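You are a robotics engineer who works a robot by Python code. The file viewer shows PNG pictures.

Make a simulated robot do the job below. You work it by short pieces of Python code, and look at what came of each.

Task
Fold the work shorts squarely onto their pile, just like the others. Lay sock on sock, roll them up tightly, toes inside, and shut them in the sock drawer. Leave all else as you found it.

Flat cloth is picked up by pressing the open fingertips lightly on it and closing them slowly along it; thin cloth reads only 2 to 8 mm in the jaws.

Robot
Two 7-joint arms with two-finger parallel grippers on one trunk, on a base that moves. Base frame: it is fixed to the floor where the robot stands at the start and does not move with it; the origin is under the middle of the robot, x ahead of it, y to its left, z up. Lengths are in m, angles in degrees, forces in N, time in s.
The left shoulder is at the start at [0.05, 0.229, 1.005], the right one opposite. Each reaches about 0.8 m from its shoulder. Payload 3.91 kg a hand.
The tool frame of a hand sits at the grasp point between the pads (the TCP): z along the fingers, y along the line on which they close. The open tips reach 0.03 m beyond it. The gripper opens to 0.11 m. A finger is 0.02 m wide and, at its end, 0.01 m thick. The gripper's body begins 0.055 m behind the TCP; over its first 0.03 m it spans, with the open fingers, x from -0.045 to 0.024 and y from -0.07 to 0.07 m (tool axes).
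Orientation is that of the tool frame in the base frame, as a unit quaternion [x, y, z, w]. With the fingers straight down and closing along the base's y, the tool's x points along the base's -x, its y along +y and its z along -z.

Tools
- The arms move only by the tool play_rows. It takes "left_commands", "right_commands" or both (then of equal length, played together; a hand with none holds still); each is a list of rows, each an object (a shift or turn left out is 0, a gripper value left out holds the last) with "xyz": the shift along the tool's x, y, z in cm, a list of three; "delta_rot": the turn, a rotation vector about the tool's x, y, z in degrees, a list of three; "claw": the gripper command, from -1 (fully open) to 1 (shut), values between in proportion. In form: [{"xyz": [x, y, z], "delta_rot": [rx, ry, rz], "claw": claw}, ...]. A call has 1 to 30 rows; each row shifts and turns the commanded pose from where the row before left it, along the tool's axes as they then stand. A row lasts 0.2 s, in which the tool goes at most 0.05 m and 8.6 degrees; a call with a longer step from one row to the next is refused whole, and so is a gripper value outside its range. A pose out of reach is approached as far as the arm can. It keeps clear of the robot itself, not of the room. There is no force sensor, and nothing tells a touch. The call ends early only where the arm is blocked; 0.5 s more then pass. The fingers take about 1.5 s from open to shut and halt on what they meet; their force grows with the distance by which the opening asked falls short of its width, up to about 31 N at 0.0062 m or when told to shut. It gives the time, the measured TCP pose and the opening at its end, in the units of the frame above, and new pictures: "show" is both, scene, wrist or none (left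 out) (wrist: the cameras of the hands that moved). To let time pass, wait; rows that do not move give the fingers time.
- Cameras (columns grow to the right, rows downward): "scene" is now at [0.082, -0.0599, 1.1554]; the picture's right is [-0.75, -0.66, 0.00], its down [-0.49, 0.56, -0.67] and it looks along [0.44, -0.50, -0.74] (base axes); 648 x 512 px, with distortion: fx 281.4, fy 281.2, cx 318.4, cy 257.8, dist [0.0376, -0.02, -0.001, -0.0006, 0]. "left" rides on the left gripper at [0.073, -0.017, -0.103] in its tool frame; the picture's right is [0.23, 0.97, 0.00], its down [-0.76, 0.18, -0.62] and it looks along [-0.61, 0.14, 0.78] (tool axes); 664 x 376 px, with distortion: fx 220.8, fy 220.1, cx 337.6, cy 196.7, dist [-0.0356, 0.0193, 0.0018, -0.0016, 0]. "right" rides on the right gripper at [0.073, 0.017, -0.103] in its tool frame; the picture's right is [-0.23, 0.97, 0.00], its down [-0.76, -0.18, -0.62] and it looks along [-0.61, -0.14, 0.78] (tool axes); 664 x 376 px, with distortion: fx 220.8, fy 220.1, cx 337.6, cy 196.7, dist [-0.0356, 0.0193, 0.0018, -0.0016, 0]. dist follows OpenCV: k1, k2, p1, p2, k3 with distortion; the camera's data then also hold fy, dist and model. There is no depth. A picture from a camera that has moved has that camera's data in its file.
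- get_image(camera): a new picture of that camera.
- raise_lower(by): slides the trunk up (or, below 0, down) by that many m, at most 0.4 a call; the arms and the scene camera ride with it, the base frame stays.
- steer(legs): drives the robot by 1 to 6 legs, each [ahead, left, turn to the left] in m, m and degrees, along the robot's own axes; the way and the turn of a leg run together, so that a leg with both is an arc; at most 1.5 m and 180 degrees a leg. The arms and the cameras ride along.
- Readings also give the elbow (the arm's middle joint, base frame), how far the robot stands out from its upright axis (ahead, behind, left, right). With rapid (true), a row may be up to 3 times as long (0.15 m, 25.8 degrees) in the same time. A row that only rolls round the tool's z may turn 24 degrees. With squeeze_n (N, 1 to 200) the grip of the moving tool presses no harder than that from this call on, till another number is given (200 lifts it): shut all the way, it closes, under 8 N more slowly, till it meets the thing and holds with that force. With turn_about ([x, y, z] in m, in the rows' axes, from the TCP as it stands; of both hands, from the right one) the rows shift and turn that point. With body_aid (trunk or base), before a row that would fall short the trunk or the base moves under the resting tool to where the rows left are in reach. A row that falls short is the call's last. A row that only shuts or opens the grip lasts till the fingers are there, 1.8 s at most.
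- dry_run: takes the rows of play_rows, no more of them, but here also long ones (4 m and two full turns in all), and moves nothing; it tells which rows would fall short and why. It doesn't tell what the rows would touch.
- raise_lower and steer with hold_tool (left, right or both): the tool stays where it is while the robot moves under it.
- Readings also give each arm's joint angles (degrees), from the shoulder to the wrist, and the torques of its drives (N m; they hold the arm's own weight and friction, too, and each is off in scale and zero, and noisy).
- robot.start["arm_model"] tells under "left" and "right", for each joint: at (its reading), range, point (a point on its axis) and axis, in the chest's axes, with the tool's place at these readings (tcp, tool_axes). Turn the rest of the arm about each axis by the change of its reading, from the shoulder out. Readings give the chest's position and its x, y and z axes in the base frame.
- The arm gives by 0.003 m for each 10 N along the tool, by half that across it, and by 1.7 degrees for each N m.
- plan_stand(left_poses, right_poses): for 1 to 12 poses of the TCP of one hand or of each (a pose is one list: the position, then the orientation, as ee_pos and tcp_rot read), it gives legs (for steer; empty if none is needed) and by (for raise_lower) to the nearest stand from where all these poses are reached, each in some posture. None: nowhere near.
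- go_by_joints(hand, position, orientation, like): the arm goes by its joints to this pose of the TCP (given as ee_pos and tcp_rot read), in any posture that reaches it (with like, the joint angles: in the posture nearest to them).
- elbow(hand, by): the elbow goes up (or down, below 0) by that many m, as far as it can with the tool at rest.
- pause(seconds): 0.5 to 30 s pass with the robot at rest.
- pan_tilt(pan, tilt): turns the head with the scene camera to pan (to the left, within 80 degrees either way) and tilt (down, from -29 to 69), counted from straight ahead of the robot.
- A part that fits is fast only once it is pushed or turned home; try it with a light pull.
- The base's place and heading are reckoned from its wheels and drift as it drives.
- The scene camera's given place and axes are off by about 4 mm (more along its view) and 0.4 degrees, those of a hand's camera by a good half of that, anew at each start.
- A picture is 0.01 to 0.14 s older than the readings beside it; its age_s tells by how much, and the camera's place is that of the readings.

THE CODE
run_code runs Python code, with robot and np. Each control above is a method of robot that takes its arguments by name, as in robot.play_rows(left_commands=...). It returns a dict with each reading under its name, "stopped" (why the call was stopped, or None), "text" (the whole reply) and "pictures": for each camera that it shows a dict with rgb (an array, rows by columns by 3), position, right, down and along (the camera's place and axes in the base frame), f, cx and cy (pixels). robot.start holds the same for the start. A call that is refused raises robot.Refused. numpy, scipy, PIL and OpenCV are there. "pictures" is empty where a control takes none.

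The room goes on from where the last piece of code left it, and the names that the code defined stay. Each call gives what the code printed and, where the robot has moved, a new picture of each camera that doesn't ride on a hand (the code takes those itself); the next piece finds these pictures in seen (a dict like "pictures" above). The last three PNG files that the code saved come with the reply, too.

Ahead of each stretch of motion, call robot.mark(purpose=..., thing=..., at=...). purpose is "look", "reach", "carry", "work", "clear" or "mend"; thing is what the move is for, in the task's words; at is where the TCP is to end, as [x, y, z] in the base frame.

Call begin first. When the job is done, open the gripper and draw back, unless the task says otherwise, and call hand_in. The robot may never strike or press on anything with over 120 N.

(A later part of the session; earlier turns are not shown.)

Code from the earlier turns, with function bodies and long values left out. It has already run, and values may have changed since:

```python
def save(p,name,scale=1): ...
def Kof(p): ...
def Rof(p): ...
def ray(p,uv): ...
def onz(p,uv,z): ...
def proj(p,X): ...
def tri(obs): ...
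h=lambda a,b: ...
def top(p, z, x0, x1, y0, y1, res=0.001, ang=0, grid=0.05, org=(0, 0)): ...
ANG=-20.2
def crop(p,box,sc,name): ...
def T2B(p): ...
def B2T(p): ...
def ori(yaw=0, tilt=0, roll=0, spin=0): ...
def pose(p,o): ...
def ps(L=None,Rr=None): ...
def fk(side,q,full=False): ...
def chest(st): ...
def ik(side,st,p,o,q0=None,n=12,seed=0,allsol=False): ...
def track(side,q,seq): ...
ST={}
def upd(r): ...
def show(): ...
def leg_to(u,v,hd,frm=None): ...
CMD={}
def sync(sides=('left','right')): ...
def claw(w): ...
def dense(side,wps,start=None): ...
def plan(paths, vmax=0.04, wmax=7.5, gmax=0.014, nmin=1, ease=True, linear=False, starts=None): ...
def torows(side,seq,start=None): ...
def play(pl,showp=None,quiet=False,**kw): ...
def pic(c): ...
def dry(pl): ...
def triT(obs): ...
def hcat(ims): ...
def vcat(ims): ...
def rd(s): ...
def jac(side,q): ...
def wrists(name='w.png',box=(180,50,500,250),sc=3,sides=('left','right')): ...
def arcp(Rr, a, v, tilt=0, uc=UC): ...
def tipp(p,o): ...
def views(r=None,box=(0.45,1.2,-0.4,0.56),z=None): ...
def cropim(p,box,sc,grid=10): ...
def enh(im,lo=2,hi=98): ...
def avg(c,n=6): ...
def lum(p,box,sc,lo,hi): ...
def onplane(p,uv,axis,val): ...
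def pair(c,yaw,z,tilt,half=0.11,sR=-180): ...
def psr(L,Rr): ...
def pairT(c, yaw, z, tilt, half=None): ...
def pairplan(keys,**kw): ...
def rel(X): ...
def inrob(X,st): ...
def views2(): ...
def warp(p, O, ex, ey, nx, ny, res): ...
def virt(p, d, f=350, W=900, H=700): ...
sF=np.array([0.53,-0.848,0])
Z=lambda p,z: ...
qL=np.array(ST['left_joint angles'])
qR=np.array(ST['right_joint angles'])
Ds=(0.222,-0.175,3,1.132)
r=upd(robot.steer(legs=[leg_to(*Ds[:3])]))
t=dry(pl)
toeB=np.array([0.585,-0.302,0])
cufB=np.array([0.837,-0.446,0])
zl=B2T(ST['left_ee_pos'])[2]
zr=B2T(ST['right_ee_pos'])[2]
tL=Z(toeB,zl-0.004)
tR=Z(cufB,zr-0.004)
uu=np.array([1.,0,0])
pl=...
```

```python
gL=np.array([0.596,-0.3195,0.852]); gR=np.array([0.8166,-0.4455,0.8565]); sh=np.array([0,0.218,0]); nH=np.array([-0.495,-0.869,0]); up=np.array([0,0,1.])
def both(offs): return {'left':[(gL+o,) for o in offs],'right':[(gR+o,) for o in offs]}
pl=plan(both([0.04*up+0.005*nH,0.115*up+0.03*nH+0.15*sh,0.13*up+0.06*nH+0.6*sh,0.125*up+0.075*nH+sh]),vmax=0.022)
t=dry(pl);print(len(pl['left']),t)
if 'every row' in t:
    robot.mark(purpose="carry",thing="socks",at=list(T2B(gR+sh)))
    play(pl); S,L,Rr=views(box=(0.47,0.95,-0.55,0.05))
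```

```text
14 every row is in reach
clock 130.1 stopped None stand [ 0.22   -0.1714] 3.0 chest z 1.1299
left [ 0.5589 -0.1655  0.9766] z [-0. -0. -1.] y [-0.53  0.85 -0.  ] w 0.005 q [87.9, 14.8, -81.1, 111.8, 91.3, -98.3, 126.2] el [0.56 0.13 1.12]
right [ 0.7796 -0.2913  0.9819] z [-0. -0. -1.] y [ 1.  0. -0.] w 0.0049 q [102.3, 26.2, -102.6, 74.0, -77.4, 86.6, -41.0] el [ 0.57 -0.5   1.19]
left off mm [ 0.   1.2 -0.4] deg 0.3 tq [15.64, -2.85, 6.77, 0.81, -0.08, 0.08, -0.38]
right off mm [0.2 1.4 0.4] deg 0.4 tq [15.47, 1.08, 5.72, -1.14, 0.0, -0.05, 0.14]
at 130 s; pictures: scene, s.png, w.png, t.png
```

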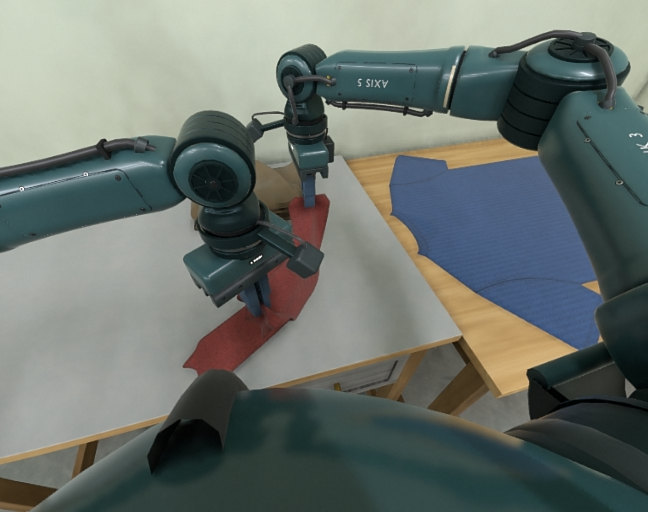

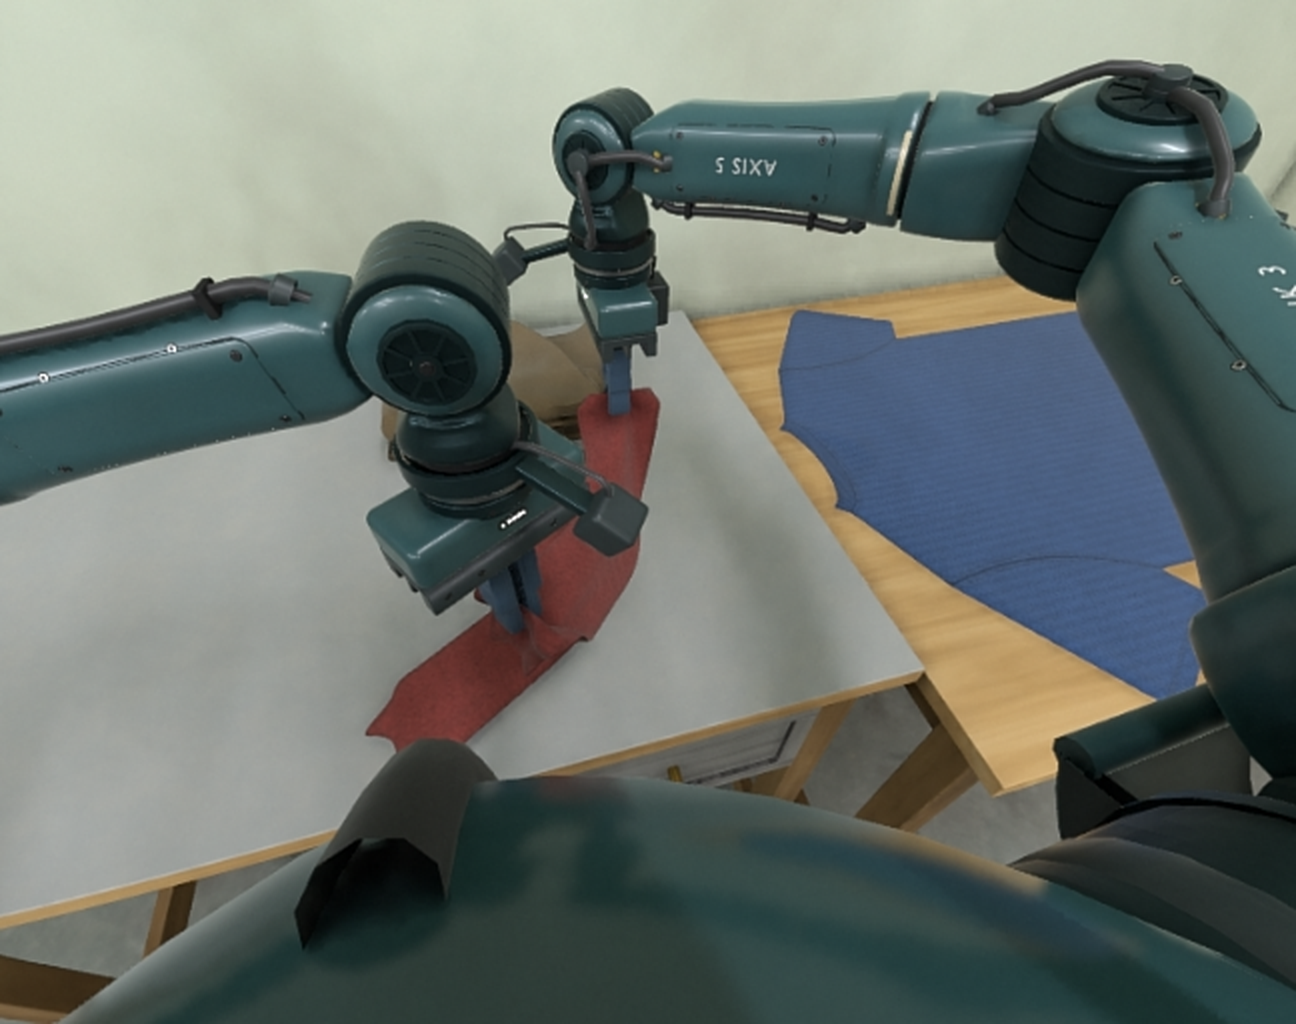

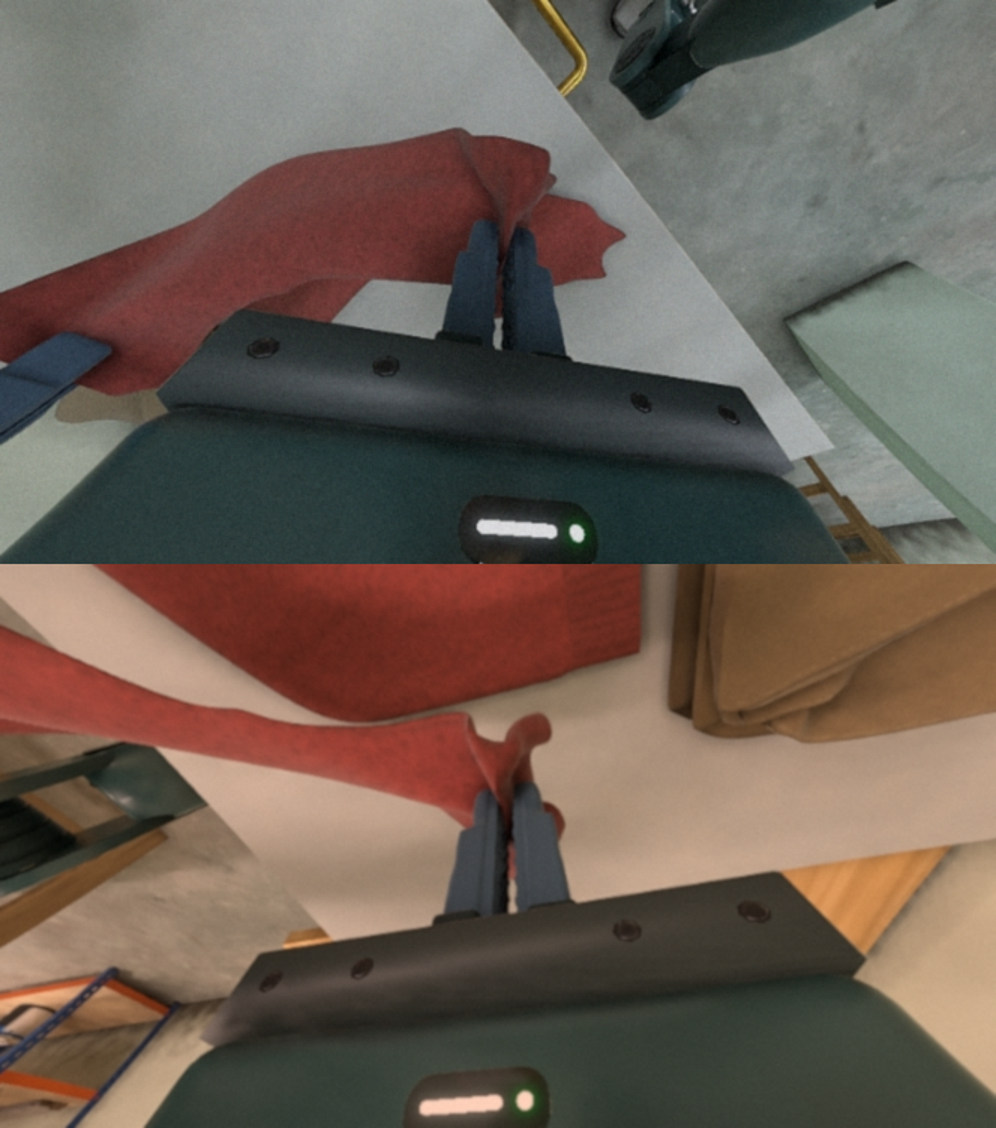

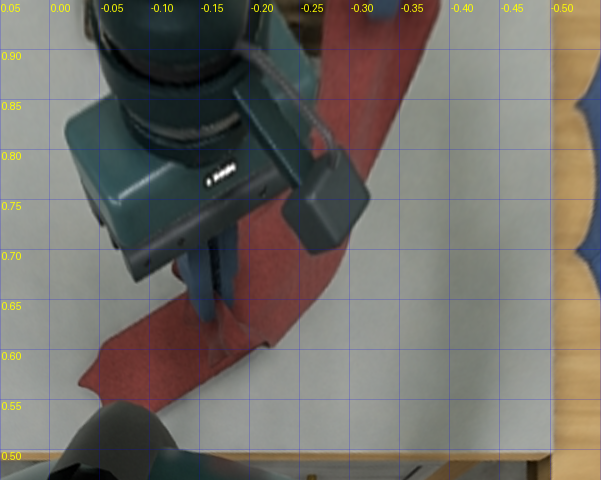

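```python
pl=plan(both([0.098*up+0.076*nH+sh,0.07*up+0.045*nH+sh,0.04*up+0.018*nH+sh,0.006*up+sh]),vmax=0.015)
t=dry(pl);print(len(pl['left']),t)
if 'every row' in t:
    play(pl); S,L,Rr=views(box=(0.47,0.95,-0.55,0.05))
    hcat([top(L,0.826,0.48,0.9,-0.32,0.02,res=0.0006,ang=ANG,grid=0.02),top(Rr,0.826,0.52,0.94,-0.35,-0.05,res=0.0006,ang=ANG,grid=0.02)]).save('t.png')
```

```text
11 every row is in reach
clock 133.0 stopped None stand [ 0.22   -0.1714] 3.0 chest z 1.132
left [ 0.5958 -0.0997  0.8577] z [ 0.   -0.01 -1.  ] y [-0.53  0.85 -0.01] w 0.005 q [77.0, 27.0, -91.5, 110.6, 76.4, -86.9, 113.3] el [0.53 0.19 1.07]
right [ 0.8159 -0.226   0.8625] z [ 0. -0. -1.] y [1. 0. 0.] w 0.0049 q [88.2, 9.5, -104.9, 51.7, -82.1, 77.0, -45.7] el [ 0.59 -0.42  1.12]
left off mm [-0.2  1.8 -0.3] deg 0.3 tq [14.91, -0.69, 6.07, 2.76, -0.27, 0.13, -0.37]
right off mm [-0.7  1.5 -0. ] deg 0.3 tq [16.83, 1.41, 4.1, -0.52, -0.1, -0.06, 0.23]
at 133 s; pictures: scene, s.png, w.png, t.png
```

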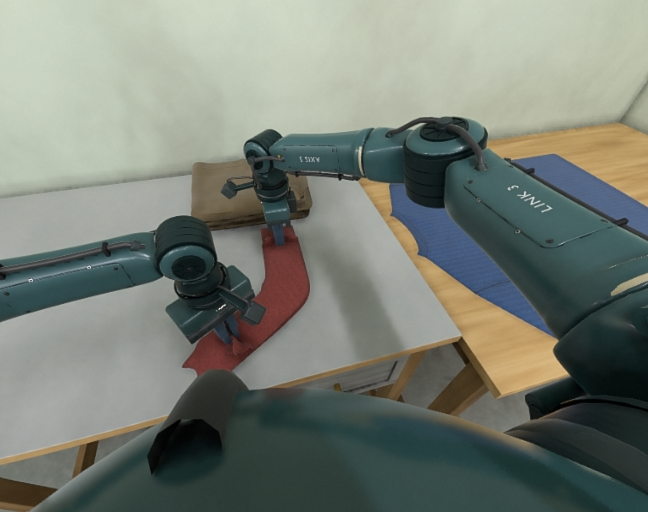

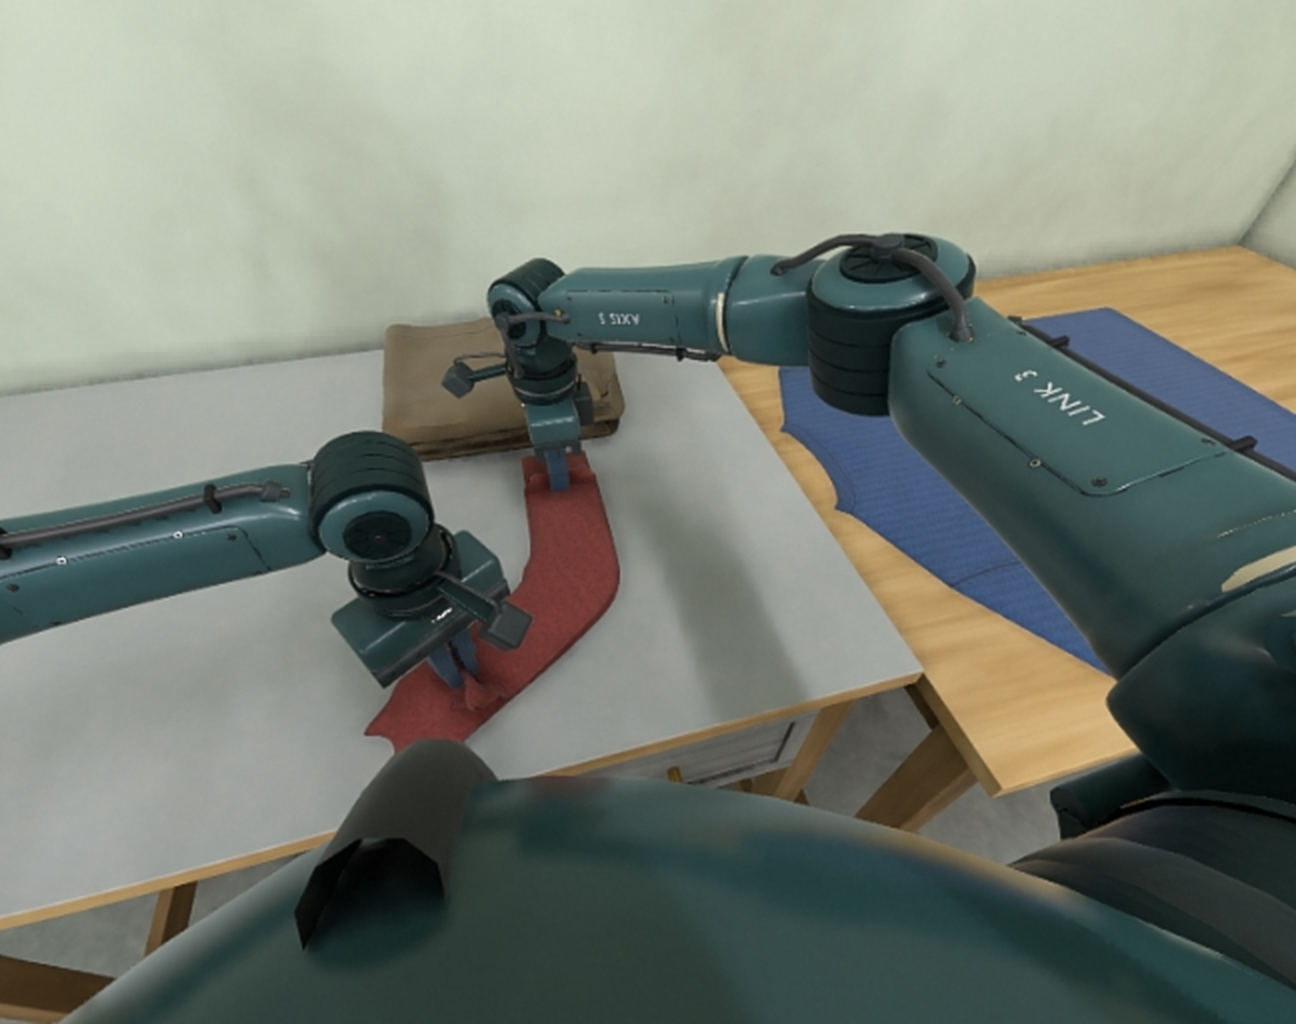

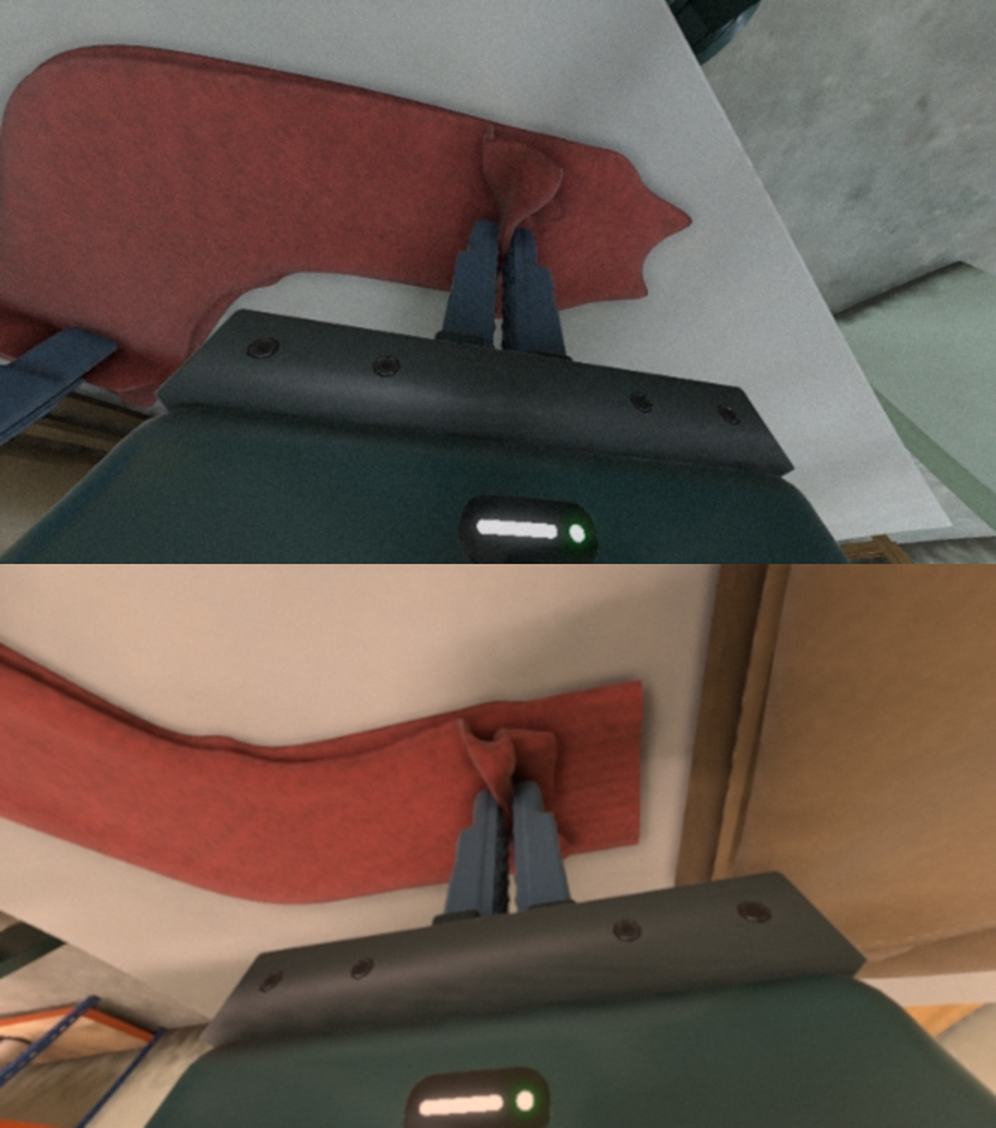

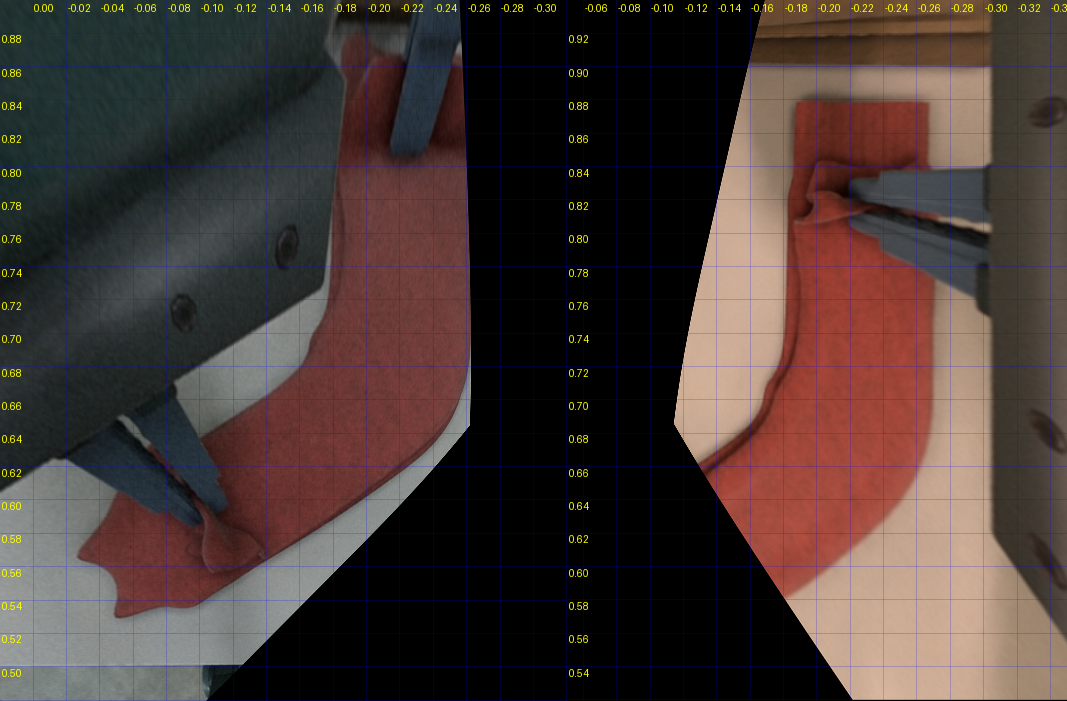

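```python
robot.mark(purpose="clear",thing="socks",at=list(T2B([0.80,-0.25,0.93])))
pL=CMD['left'][0];pR=CMD['right'][0]
pl=plan({'left':[(pL,None,0.005),(pL-0.025*sF,None,0.055)],'right':[(pR,None,0.005),(pR+0.025*uu,None,0.055)]},gmax=0.008,ease=False,linear=True)
last={s:pl[s][-1] for s in pl}
p2=plan({'left':[(pL-0.03*sF+0.04*up,)],'right':[(pR+0.025*uu+0.04*up,)]},starts=last,vmax=0.015)
for s in pl: pl[s]+=p2[s]
play(pl); S,L,Rr=views(box=(0.47,0.95,-0.55,0.05))
hcat([top(L,0.826,0.48,0.9,-0.32,0.02,res=0.0006,ang=ANG,grid=0.02),top(Rr,0.826,0.52,0.94,-0.35,-0.05,res=0.0006,ang=ANG,grid=0.02)]).save('t.png')
```

```text
clock 135.4 stopped None stand [ 0.22   -0.1714] 3.0 chest z 1.132
left [ 0.5801 -0.0747  0.8972] z [-0. -0. -1.] y [-0.53  0.85 -0.  ] w 0.0554 q [80.0, 32.5, -87.9, 117.7, 81.2, -90.8, 114.1] el [0.52 0.22 1.09]
right [ 0.8414 -0.226   0.9029] z [ 0. -0. -1.] y [1. 0. 0.] w 0.0554 q [90.5, 4.8, -102.7, 40.1, -80.1, 82.2, -52.6] el [ 0.59 -0.39  1.13]
left off mm [-0.   1.4 -0.8] deg 0.3 tq [15.17, -0.85, 6.27, 1.92, -0.13, 0.0, -0.24]
right off mm [-0.2  1.5  0.4] deg 0.1 tq [17.03, 0.43, 3.64, -1.31, 0.08, 0.07, 0.12]
at 135 s; pictures: scene, s.png, w.png, t.png
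```

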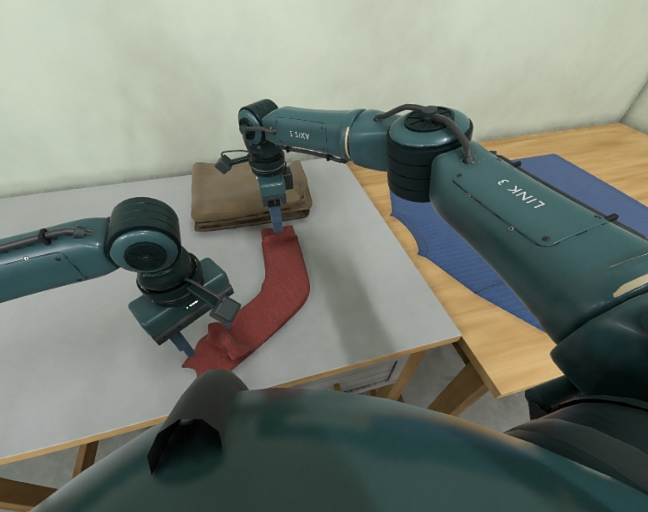

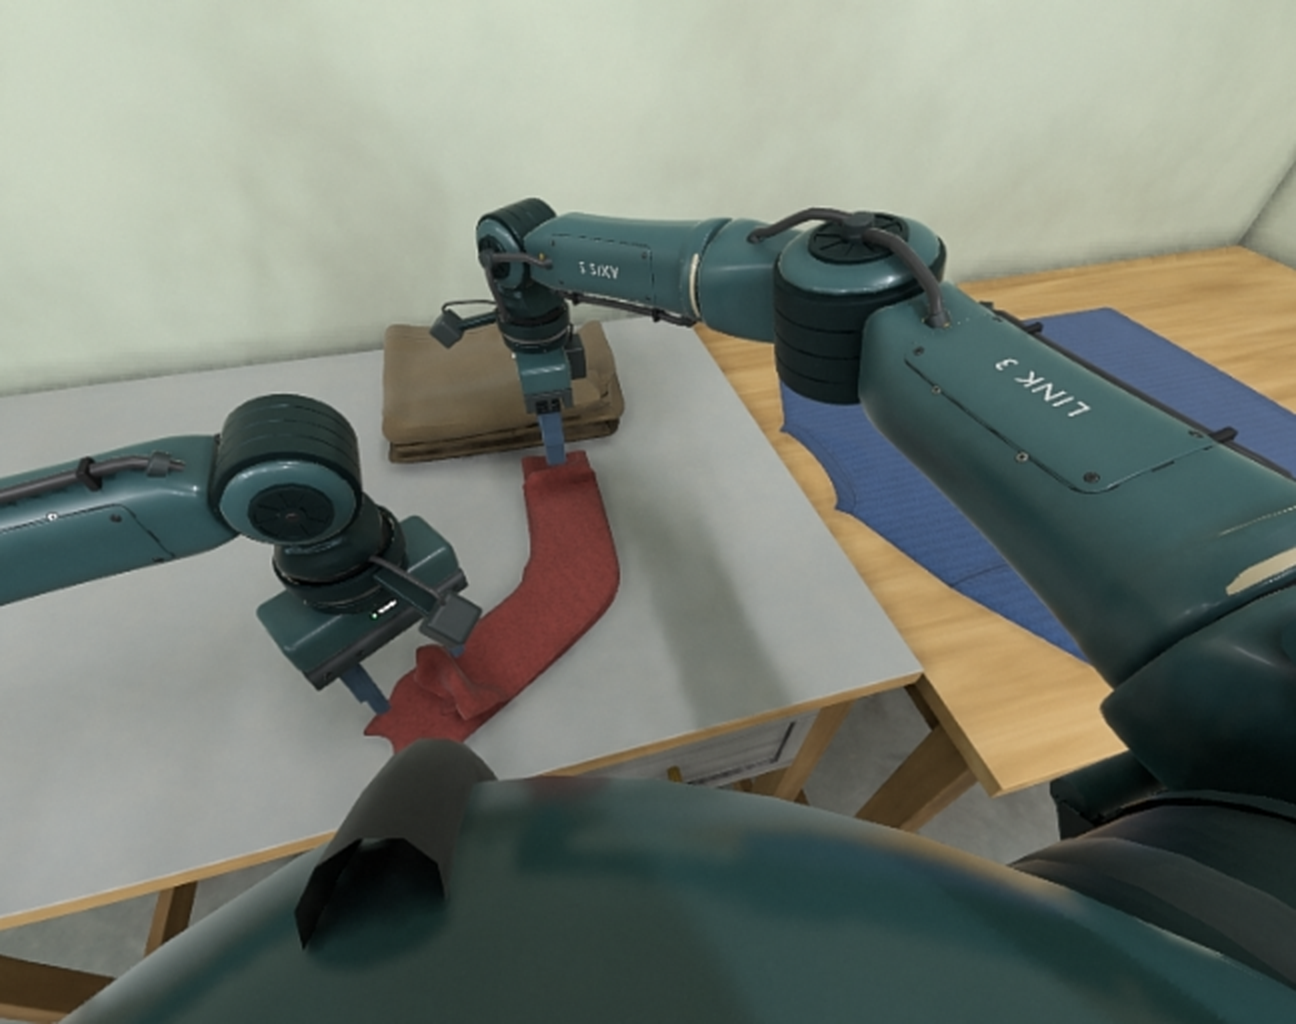

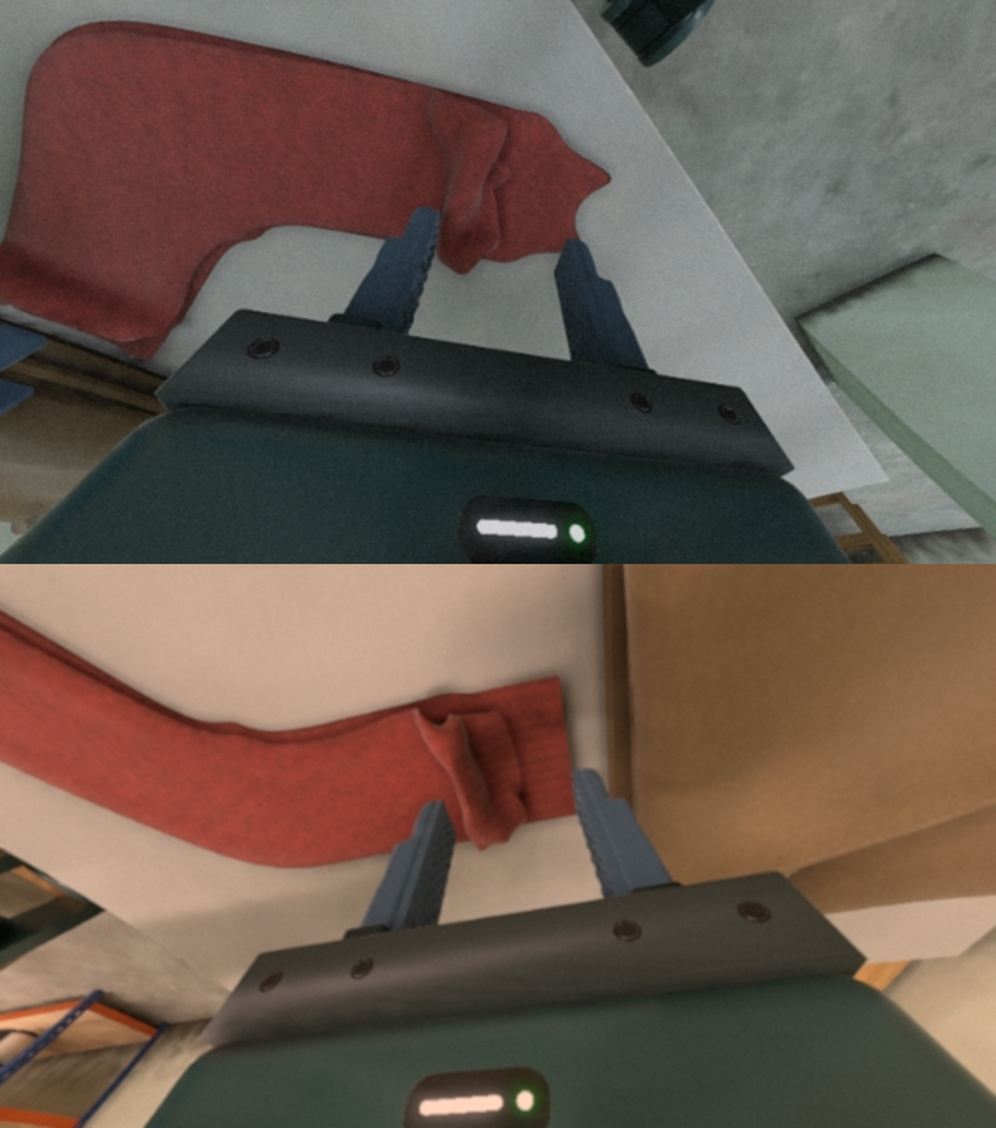

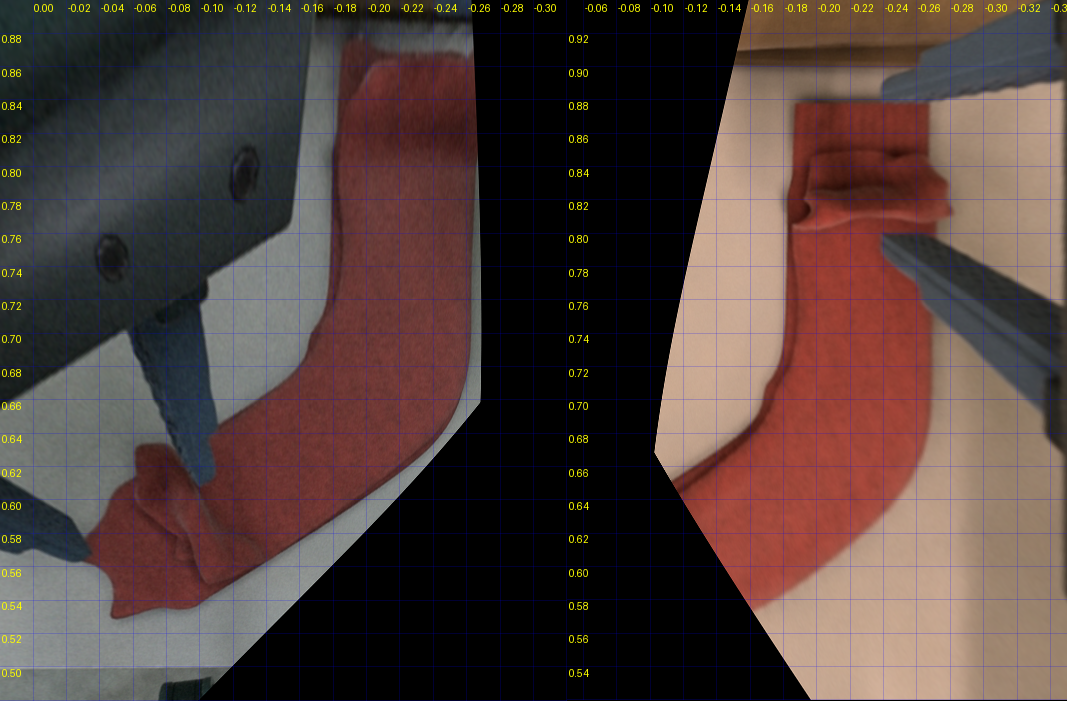

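```python
robot.mark(purpose="work",thing="socks",at=list(T2B([0.833,-0.228,0.858])))
pl=plan({'left':[([0.59,0.03,0.95],ori(spin=20),0.05),([0.60,0.17,0.97],ori(spin=0),0.05)],'right':[([0.816,-0.228,0.885],None,0.026),([0.816,-0.228,0.8565],None,0.026)]},vmax=0.03)
t=dry(pl);print(len(pl['left']),t)
if 'every row' in t:
    play(pl); W=wrists(sides=('right',),sc=3.5)
```

```text
9 every row is in reach
clock 137.8 stopped None stand [ 0.22   -0.1714] 3.0 chest z 1.1311
left [0.5993 0.1718 0.9691] z [ 0.   -0.01 -1.  ] y [-0.    1.   -0.01] w 0.0506 q [87.8, 72.0, -82.1, 115.3, 92.1, -95.2, 40.6] el [0.36 0.35 1.13]
right [ 0.8157 -0.2269  0.8583] z [ 0. -0. -1.] y [1. 0. 0.] w 0.0259 q [87.6, 9.6, -104.5, 51.6, -82.7, 76.9, -45.6] el [ 0.59 -0.42  1.11]
left off mm [-0.7  1.8 -0.9] deg 0.3 tq [10.44, -1.72, 6.88, 1.38, -0.29, -0.04, -0.32]
right off mm [-0.3  1.1  1.8] deg 0.3 tq [14.94, 0.54, 3.45, -0.3, 0.09, -0.04, 0.18]
at 138 s; pictures: scene, w.png
```

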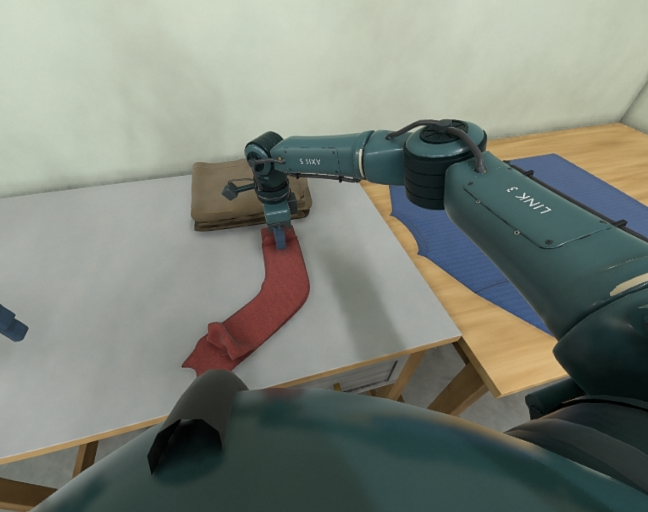

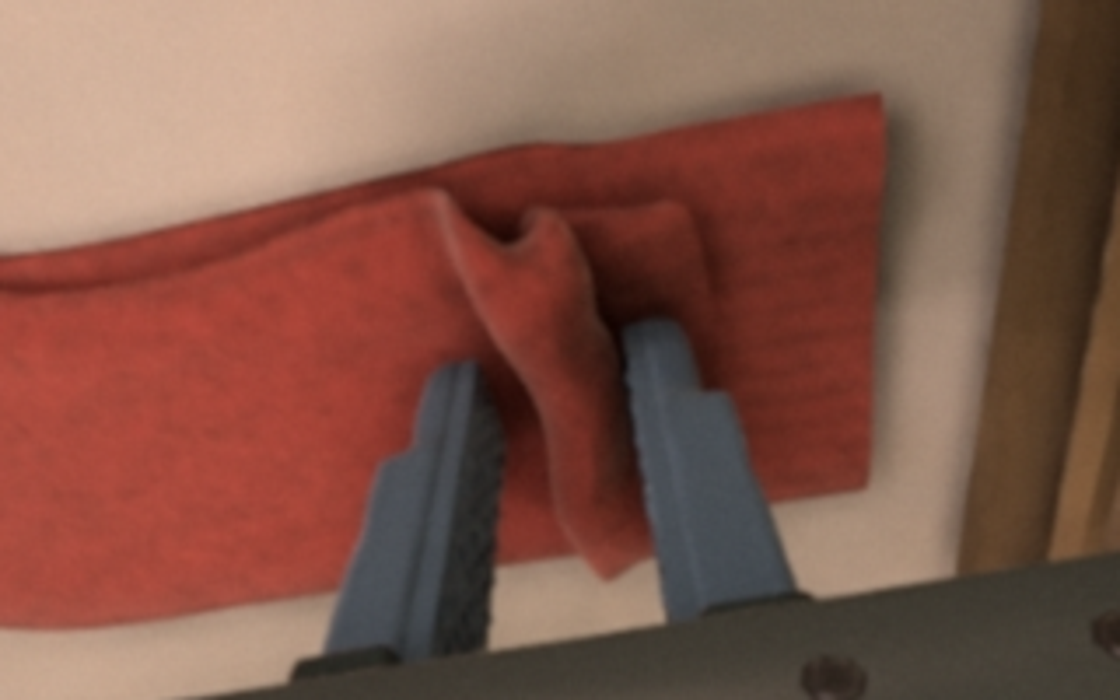

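```python
pl=plan({'right':[([0.8315,-0.228,0.8565],None,0.057)]},gmax=0.006,ease=False)
pl['right']+=[pl['right'][-1]]+plan({'right':[([0.8315,-0.228,0.885],)]},starts={'right':pl['right'][-1]},vmax=0.015)['right']
play(pl); W=wrists(sides=('right',),sc=3.5)
```

```text
clock 140.0 stopped None stand [ 0.22   -0.1714] 3.0 chest z 1.1311
left [0.5999 0.1715 0.9689] z [ 0.   -0.01 -1.  ] y [-0.    1.   -0.01] w 0.0506 q [87.8, 72.0, -82.1, 115.3, 92.1, -95.2, 40.7] el [0.36 0.35 1.13]
right [ 0.8316 -0.227   0.8852] z [-0. -0. -1.] y [ 1. -0. -0.] w 0.0569 q [89.3, 7.1, -103.0, 45.3, -81.2, 80.3, -49.5] el [ 0.59 -0.4   1.12]
right off mm [0.1 1.  0.2] deg 0.2 tq [17.41, 0.55, 4.23, -0.85, 0.12, 0.12, 0.13]
at 140 s; pictures: scene, w.png
```

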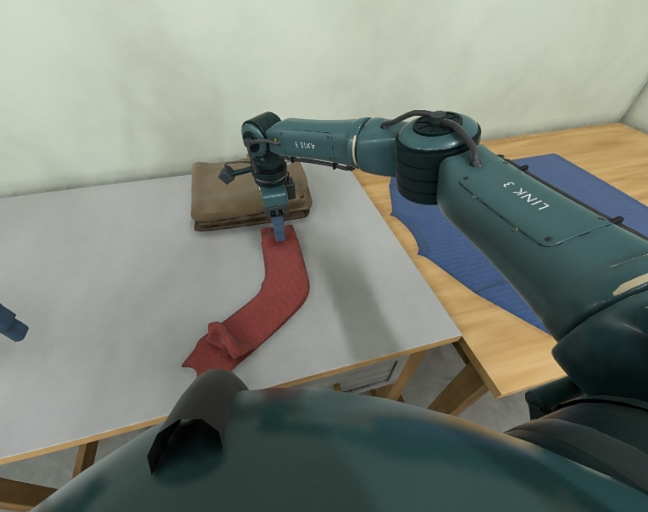

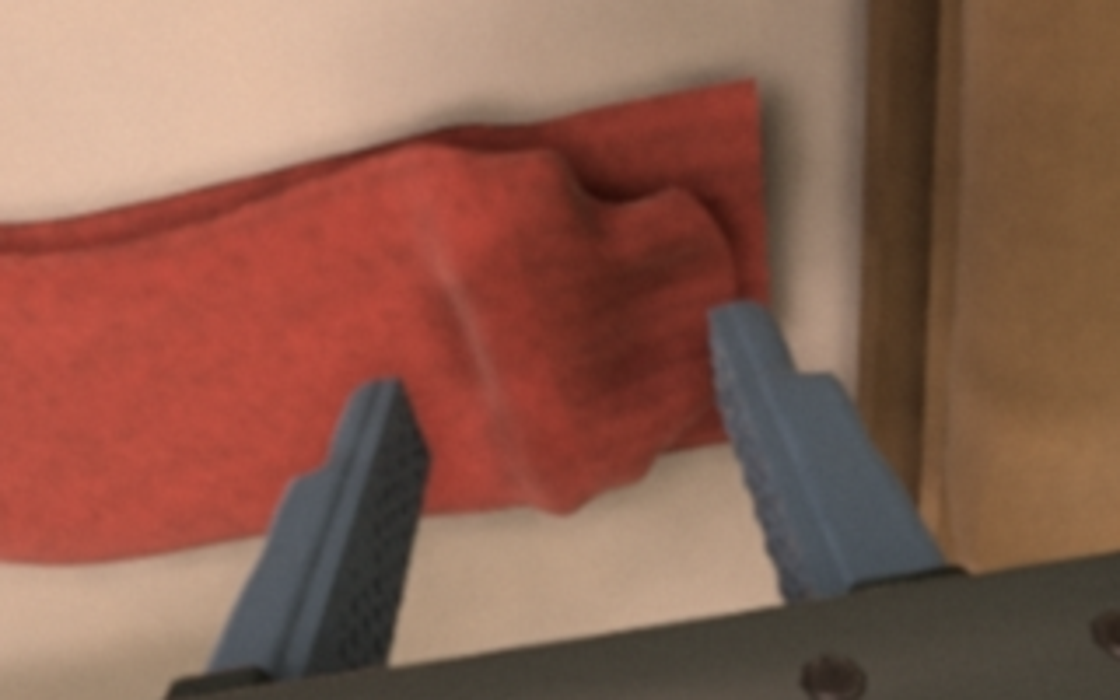

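```python
ZR=0.8253   # table top as the right finger tips find it
def rO(psi,al): return ori(yaw=psi,tilt=-al,spin=-90)
def sv(psi): return np.array([np.cos(np.radians(psi)),np.sin(np.radians(psi)),0])
def rP(c,psi,al,e):  # c: centre of the roll (3d); tips reach e beyond it
    o=rO(psi,al); return (np.array(c,float)+(e-0.03)*B2T(o.apply([0,0,1])),o)
qR=np.array(ST['right_joint angles']); Ds=(0.22,-0.1714,3,1.131)
for c,psi in(((0.585,-0.09),-58),((0.65,-0.19),-40),((0.70,-0.22),0),((0.83,-0.22),0)):
    q=track('right',qR,[(Ds,*rP(Z(c,0.85),psi,al,0.01)) for al in(0,-20,-35,0,30,58)])
S=avg('scene',4); Ls=avg('left',4)
hcat([top(S,0.83,0.5,0.7,-0.22,0.0,res=0.0004,ang=ANG,grid=0.02),top(Ls,0.83,0.5,0.7,-0.22,0.0,res=0.0004,ang=ANG,grid=0.02)]).save('t.png')
```

```text
right [ 0.58 -0.09  0.87] err 0.0 [  89.    4. -101.   96.  -93.   79.   63.] [ 0.59 -0.38  1.12]
right [ 0.58 -0.08  0.87] err 0.0 [  92.   -9. -107.   90.  -95.   91.   70.] [ 0.58 -0.31  1.14]
right [ 0.58 -0.08  0.87] err 0.0 [  90.  -18. -110.   82.  -99.  103.   71.] [ 0.56 -0.27  1.12]
right [ 0.58 -0.09  0.87] err 0.0 [  88.    4. -101.   96.  -93.   79.   63.] [ 0.59 -0.39  1.12]
right [ 0.59 -0.1   0.87] err 0.0 [ 74.  20. -89.  98. -84.  66.  44.] [ 0.57 -0.47  1.05]
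right [ 0.59 -0.1   0.86] err 0.0 [ 57.  26. -76.  90. -65.  63.  17.] [ 0.53 -0.5   0.98]
right [ 0.65 -0.19  0.87] err 0.0 [  90.   21. -102.   99.  -92.   78.   31.] [ 0.58 -0.48  1.12]
right [ 0.64 -0.19  0.87] err 0.0 [  94.   12. -110.  103. -104.   85.   46.] [ 0.59 -0.43  1.15]
right [ 0.64 -0.18  0.87] err 0.0 [  98.    2. -118.  103. -109.   90.   57.] [ 0.59 -0.38  1.16]
right [ 0.65 -0.19  0.87] err 0.0 [  89.   21. -102.   99.  -93.   78.   31.] [ 0.58 -0.48  1.12]
right [ 0.66 -0.2   0.87] err 0.0 [ 80.  27. -93.  84. -68.  77.   5.] [ 0.57 -0.51  1.08]
right [ 0.66 -0.2   0.86] err 0.0 [ 76.  24. -98.  63. -38.  85. -18.] [ 0.57 -0.49  1.06]
right [ 0.7  -0.22  0.87] err 0.0 [  89.   24. -101.   90.  -91.   78.  -20.] [ 0.58 -0.49  1.12]
right [ 0.69 -0.22  0.87] err 0.0 [  88.   27. -103.  106. -117.   76.   -2.] [ 0.57 -0.51  1.11]
right [ 0.69 -0.22  0.87] err 0.0 [  91.   26. -113.  115. -135.   75.   15.] [ 0.57 -0.5   1.13]
right [ 0.7  -0.22  0.87] err 0.0 [  88.   24. -100.   90.  -92.   79.  -20.] [ 0.58 -0.49  1.12]
right [ 0.71 -0.22  0.87] err 0.0 [  90.    9. -113.   54.  -55.   93.  -47.] [ 0.59 -0.41  1.12]
right [ 0.72 -0.22  0.86] err 37.2 [  85.   -6. -146.   25.  -15.  114.  -65.] [ 0.58 -0.34  1.09]
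right [ 0.83 -0.22  0.87] err 0.0 [  86.    7. -100.   44.  -85.   80.  -50.] [ 0.59 -0.4   1.11]
right [ 0.82 -0.22  0.87] err 0.0 [  85.   18.  -98.   73. -109.   69.  -27.] [ 0.59 -0.46  1.1 ]
right [ 0.82 -0.22  0.87] err 0.0 [  88.   21. -107.   85. -127.   62.   -8.] [ 0.58 -0.48  1.12]
right [ 0.83 -0.22  0.87] err 0.0 [ 85.   7. -96.  44. -88.  82. -49.] [ 0.59 -0.4   1.1 ]
right [ 0.84 -0.22  0.87] err 62.2 [  84.   -9. -114.    8.  -59.  103.  -70.] [ 0.58 -0.32  1.09]
right [ 0.85 -0.22  0.86] err 140.3 [  84.   -6. -146.   14.  -18.  114.  -69.] [ 0.58 -0.34  1.08]
at 140 s; pictures: t.png
```

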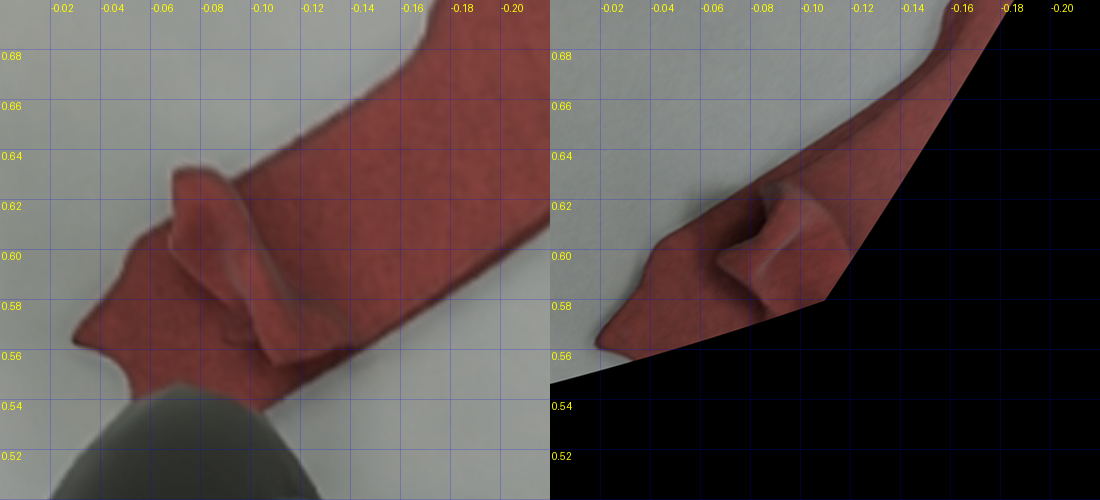

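```python
PSI=-58; s_=sv(PSI); T0=np.array([0.560,-0.048,0])
def rearpose(prear,psi,al,w,dz=0.0):
    # prear: where the inner edge of the rear finger tip is (u,v); the lower tip's lowest corner is dz above the table
    o=rO(psi,al); y=B2T(o.apply([0,1,0])); z=B2T(o.apply([0,0,1]))
    tip=Z(prear,0)+y*w/2; tip[2]=ZR+dz+(w/2+0.008)*abs(y[2])
    return (tip-0.03*z,o,w)
robot.mark(purpose="reach",thing="socks",at=list(T2B(rearpose(T0-0.006*s_,PSI,-8,0.08)[0])))
h1=rearpose(T0-0.006*s_,PSI,-8,0.08,0.035)
pl=plan({'right':[([0.72,-0.17,0.925],rO(-28,-4),0.07),h1]},vmax=0.035)
t=dry(pl);print(len(pl['right']),t)
def rview(c,psi,z=0.835,name='w.png',half=0.11):
    Rr=avg('right',3); S=avg('scene',3)
    a=cropim(Rr,(150,20,530,260),3,0)
    cB=T2B([c[0],c[1],0])[:2]
    b=top(Rr,z,-half,half,-half,half,res=half/190,ang=ANG+psi,grid=0.02,org=cB); d=top(S,z,-half,half,-half,half,res=half/190,ang=ANG+psi,grid=0.02,org=cB)
    uv=proj(S,T2B([c[0],c[1],z]))[0].astype(int); e=cropim(S,(uv[0]-55,uv[1]-70,uv[0]+55,uv[1]+40),3.45,0)
    vcat([a,hcat([b,d,e])]).save(name); return Rr,S
if 'every row' in t:
    play(pl); Rr,S=rview(T0+0.04*s_,PSI,0.828)
```

```text
10 every row is in reach
clock 142.4 stopped None stand [ 0.22   -0.1714] 3.0 chest z 1.1316
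left [0.5996 0.1713 0.9689] z [ 0.   -0.01 -1.  ] y [-0.    1.   -0.01] w 0.0506 q [87.7, 71.9, -82.1, 115.3, 92.0, -95.1, 40.7] el [0.36 0.35 1.13]
right [ 0.5751 -0.0724  0.8963] z [ 0.07 -0.12 -0.99] y [ 0.53 -0.84  0.14] w 0.0799 q [100.6, -6.0, -108.3, 92.7, -83.0, 77.8, 67.0] el [ 0.58 -0.33  1.18]
right off mm [-0.5  0.6 -0.4] deg 0.2 tq [12.17, 2.43, 5.88, -0.84, 0.0, 0.09, 0.13]
at 142 s; pictures: scene, w.png
```

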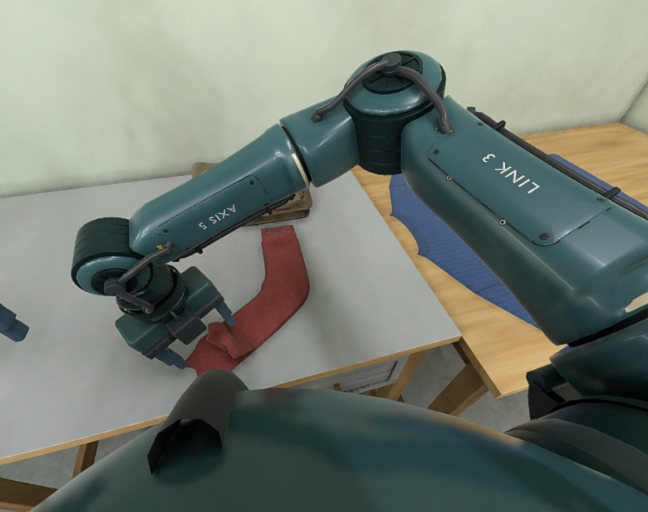

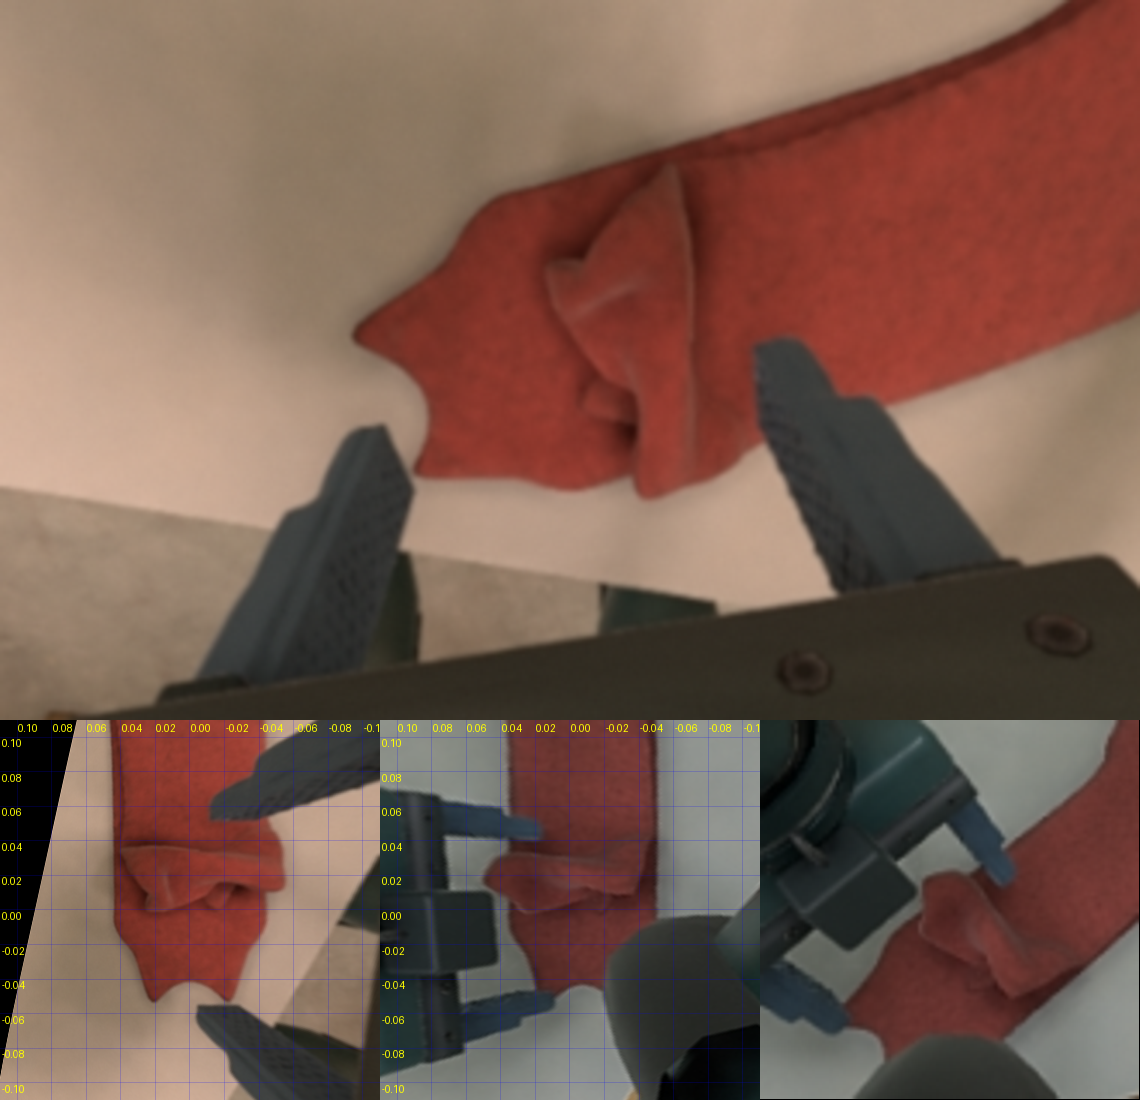

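```python
robot.mark(purpose="work",thing="socks",at=list(T2B(Z(T0+0.07*s_,0.857))))
def gat(w,front,dz): 
    al=-np.degrees(np.arcsin(0.003/(w+0.01))); return rearpose(T0+(front-w)*s_,PSI,al,w,dz)
pl=plan({'right':[gat(0.086,0.076,0.012),gat(0.086,0.076,-0.0025)]},vmax=0.012)
p2=plan({'right':[gat(w,0.076,-0.0025) for w in(0.06,0.035,0.02,0.010)]},starts={'right':pl['right'][-1]},gmax=0.007,ease=False,linear=True)
pl['right']+=p2['right']+[p2['right'][-1]]
t=dry(pl);print(len(pl['right']),t)
if 'every row' in t:
    play(pl); Rr,S=rview(T0+0.07*s_,PSI,0.83)
```

```text
16 every row is in reach
clock 145.7 stopped None stand [ 0.22   -0.1714] 3.0 chest z 1.1316
left [0.5993 0.1715 0.9689] z [ 0.   -0.01 -1.  ] y [-0.    1.   -0.01] w 0.0506 q [87.7, 72.0, -82.1, 115.3, 92.0, -95.1, 40.7] el [0.36 0.35 1.13]
right [ 0.5947 -0.103   0.8559] z [ 0.08 -0.13 -0.99] y [ 0.52 -0.84  0.15] w 0.0086 q [97.1, -2.0, -113.1, 93.7, -87.8, 74.1, 65.3] el [ 0.59 -0.36  1.16]
right off mm [-0.5  1.4  1.5] deg 0.1 tq [12.24, 1.42, 3.8, -0.99, -0.16, 0.37, 0.22]
at 146 s; pictures: scene, w.png
```

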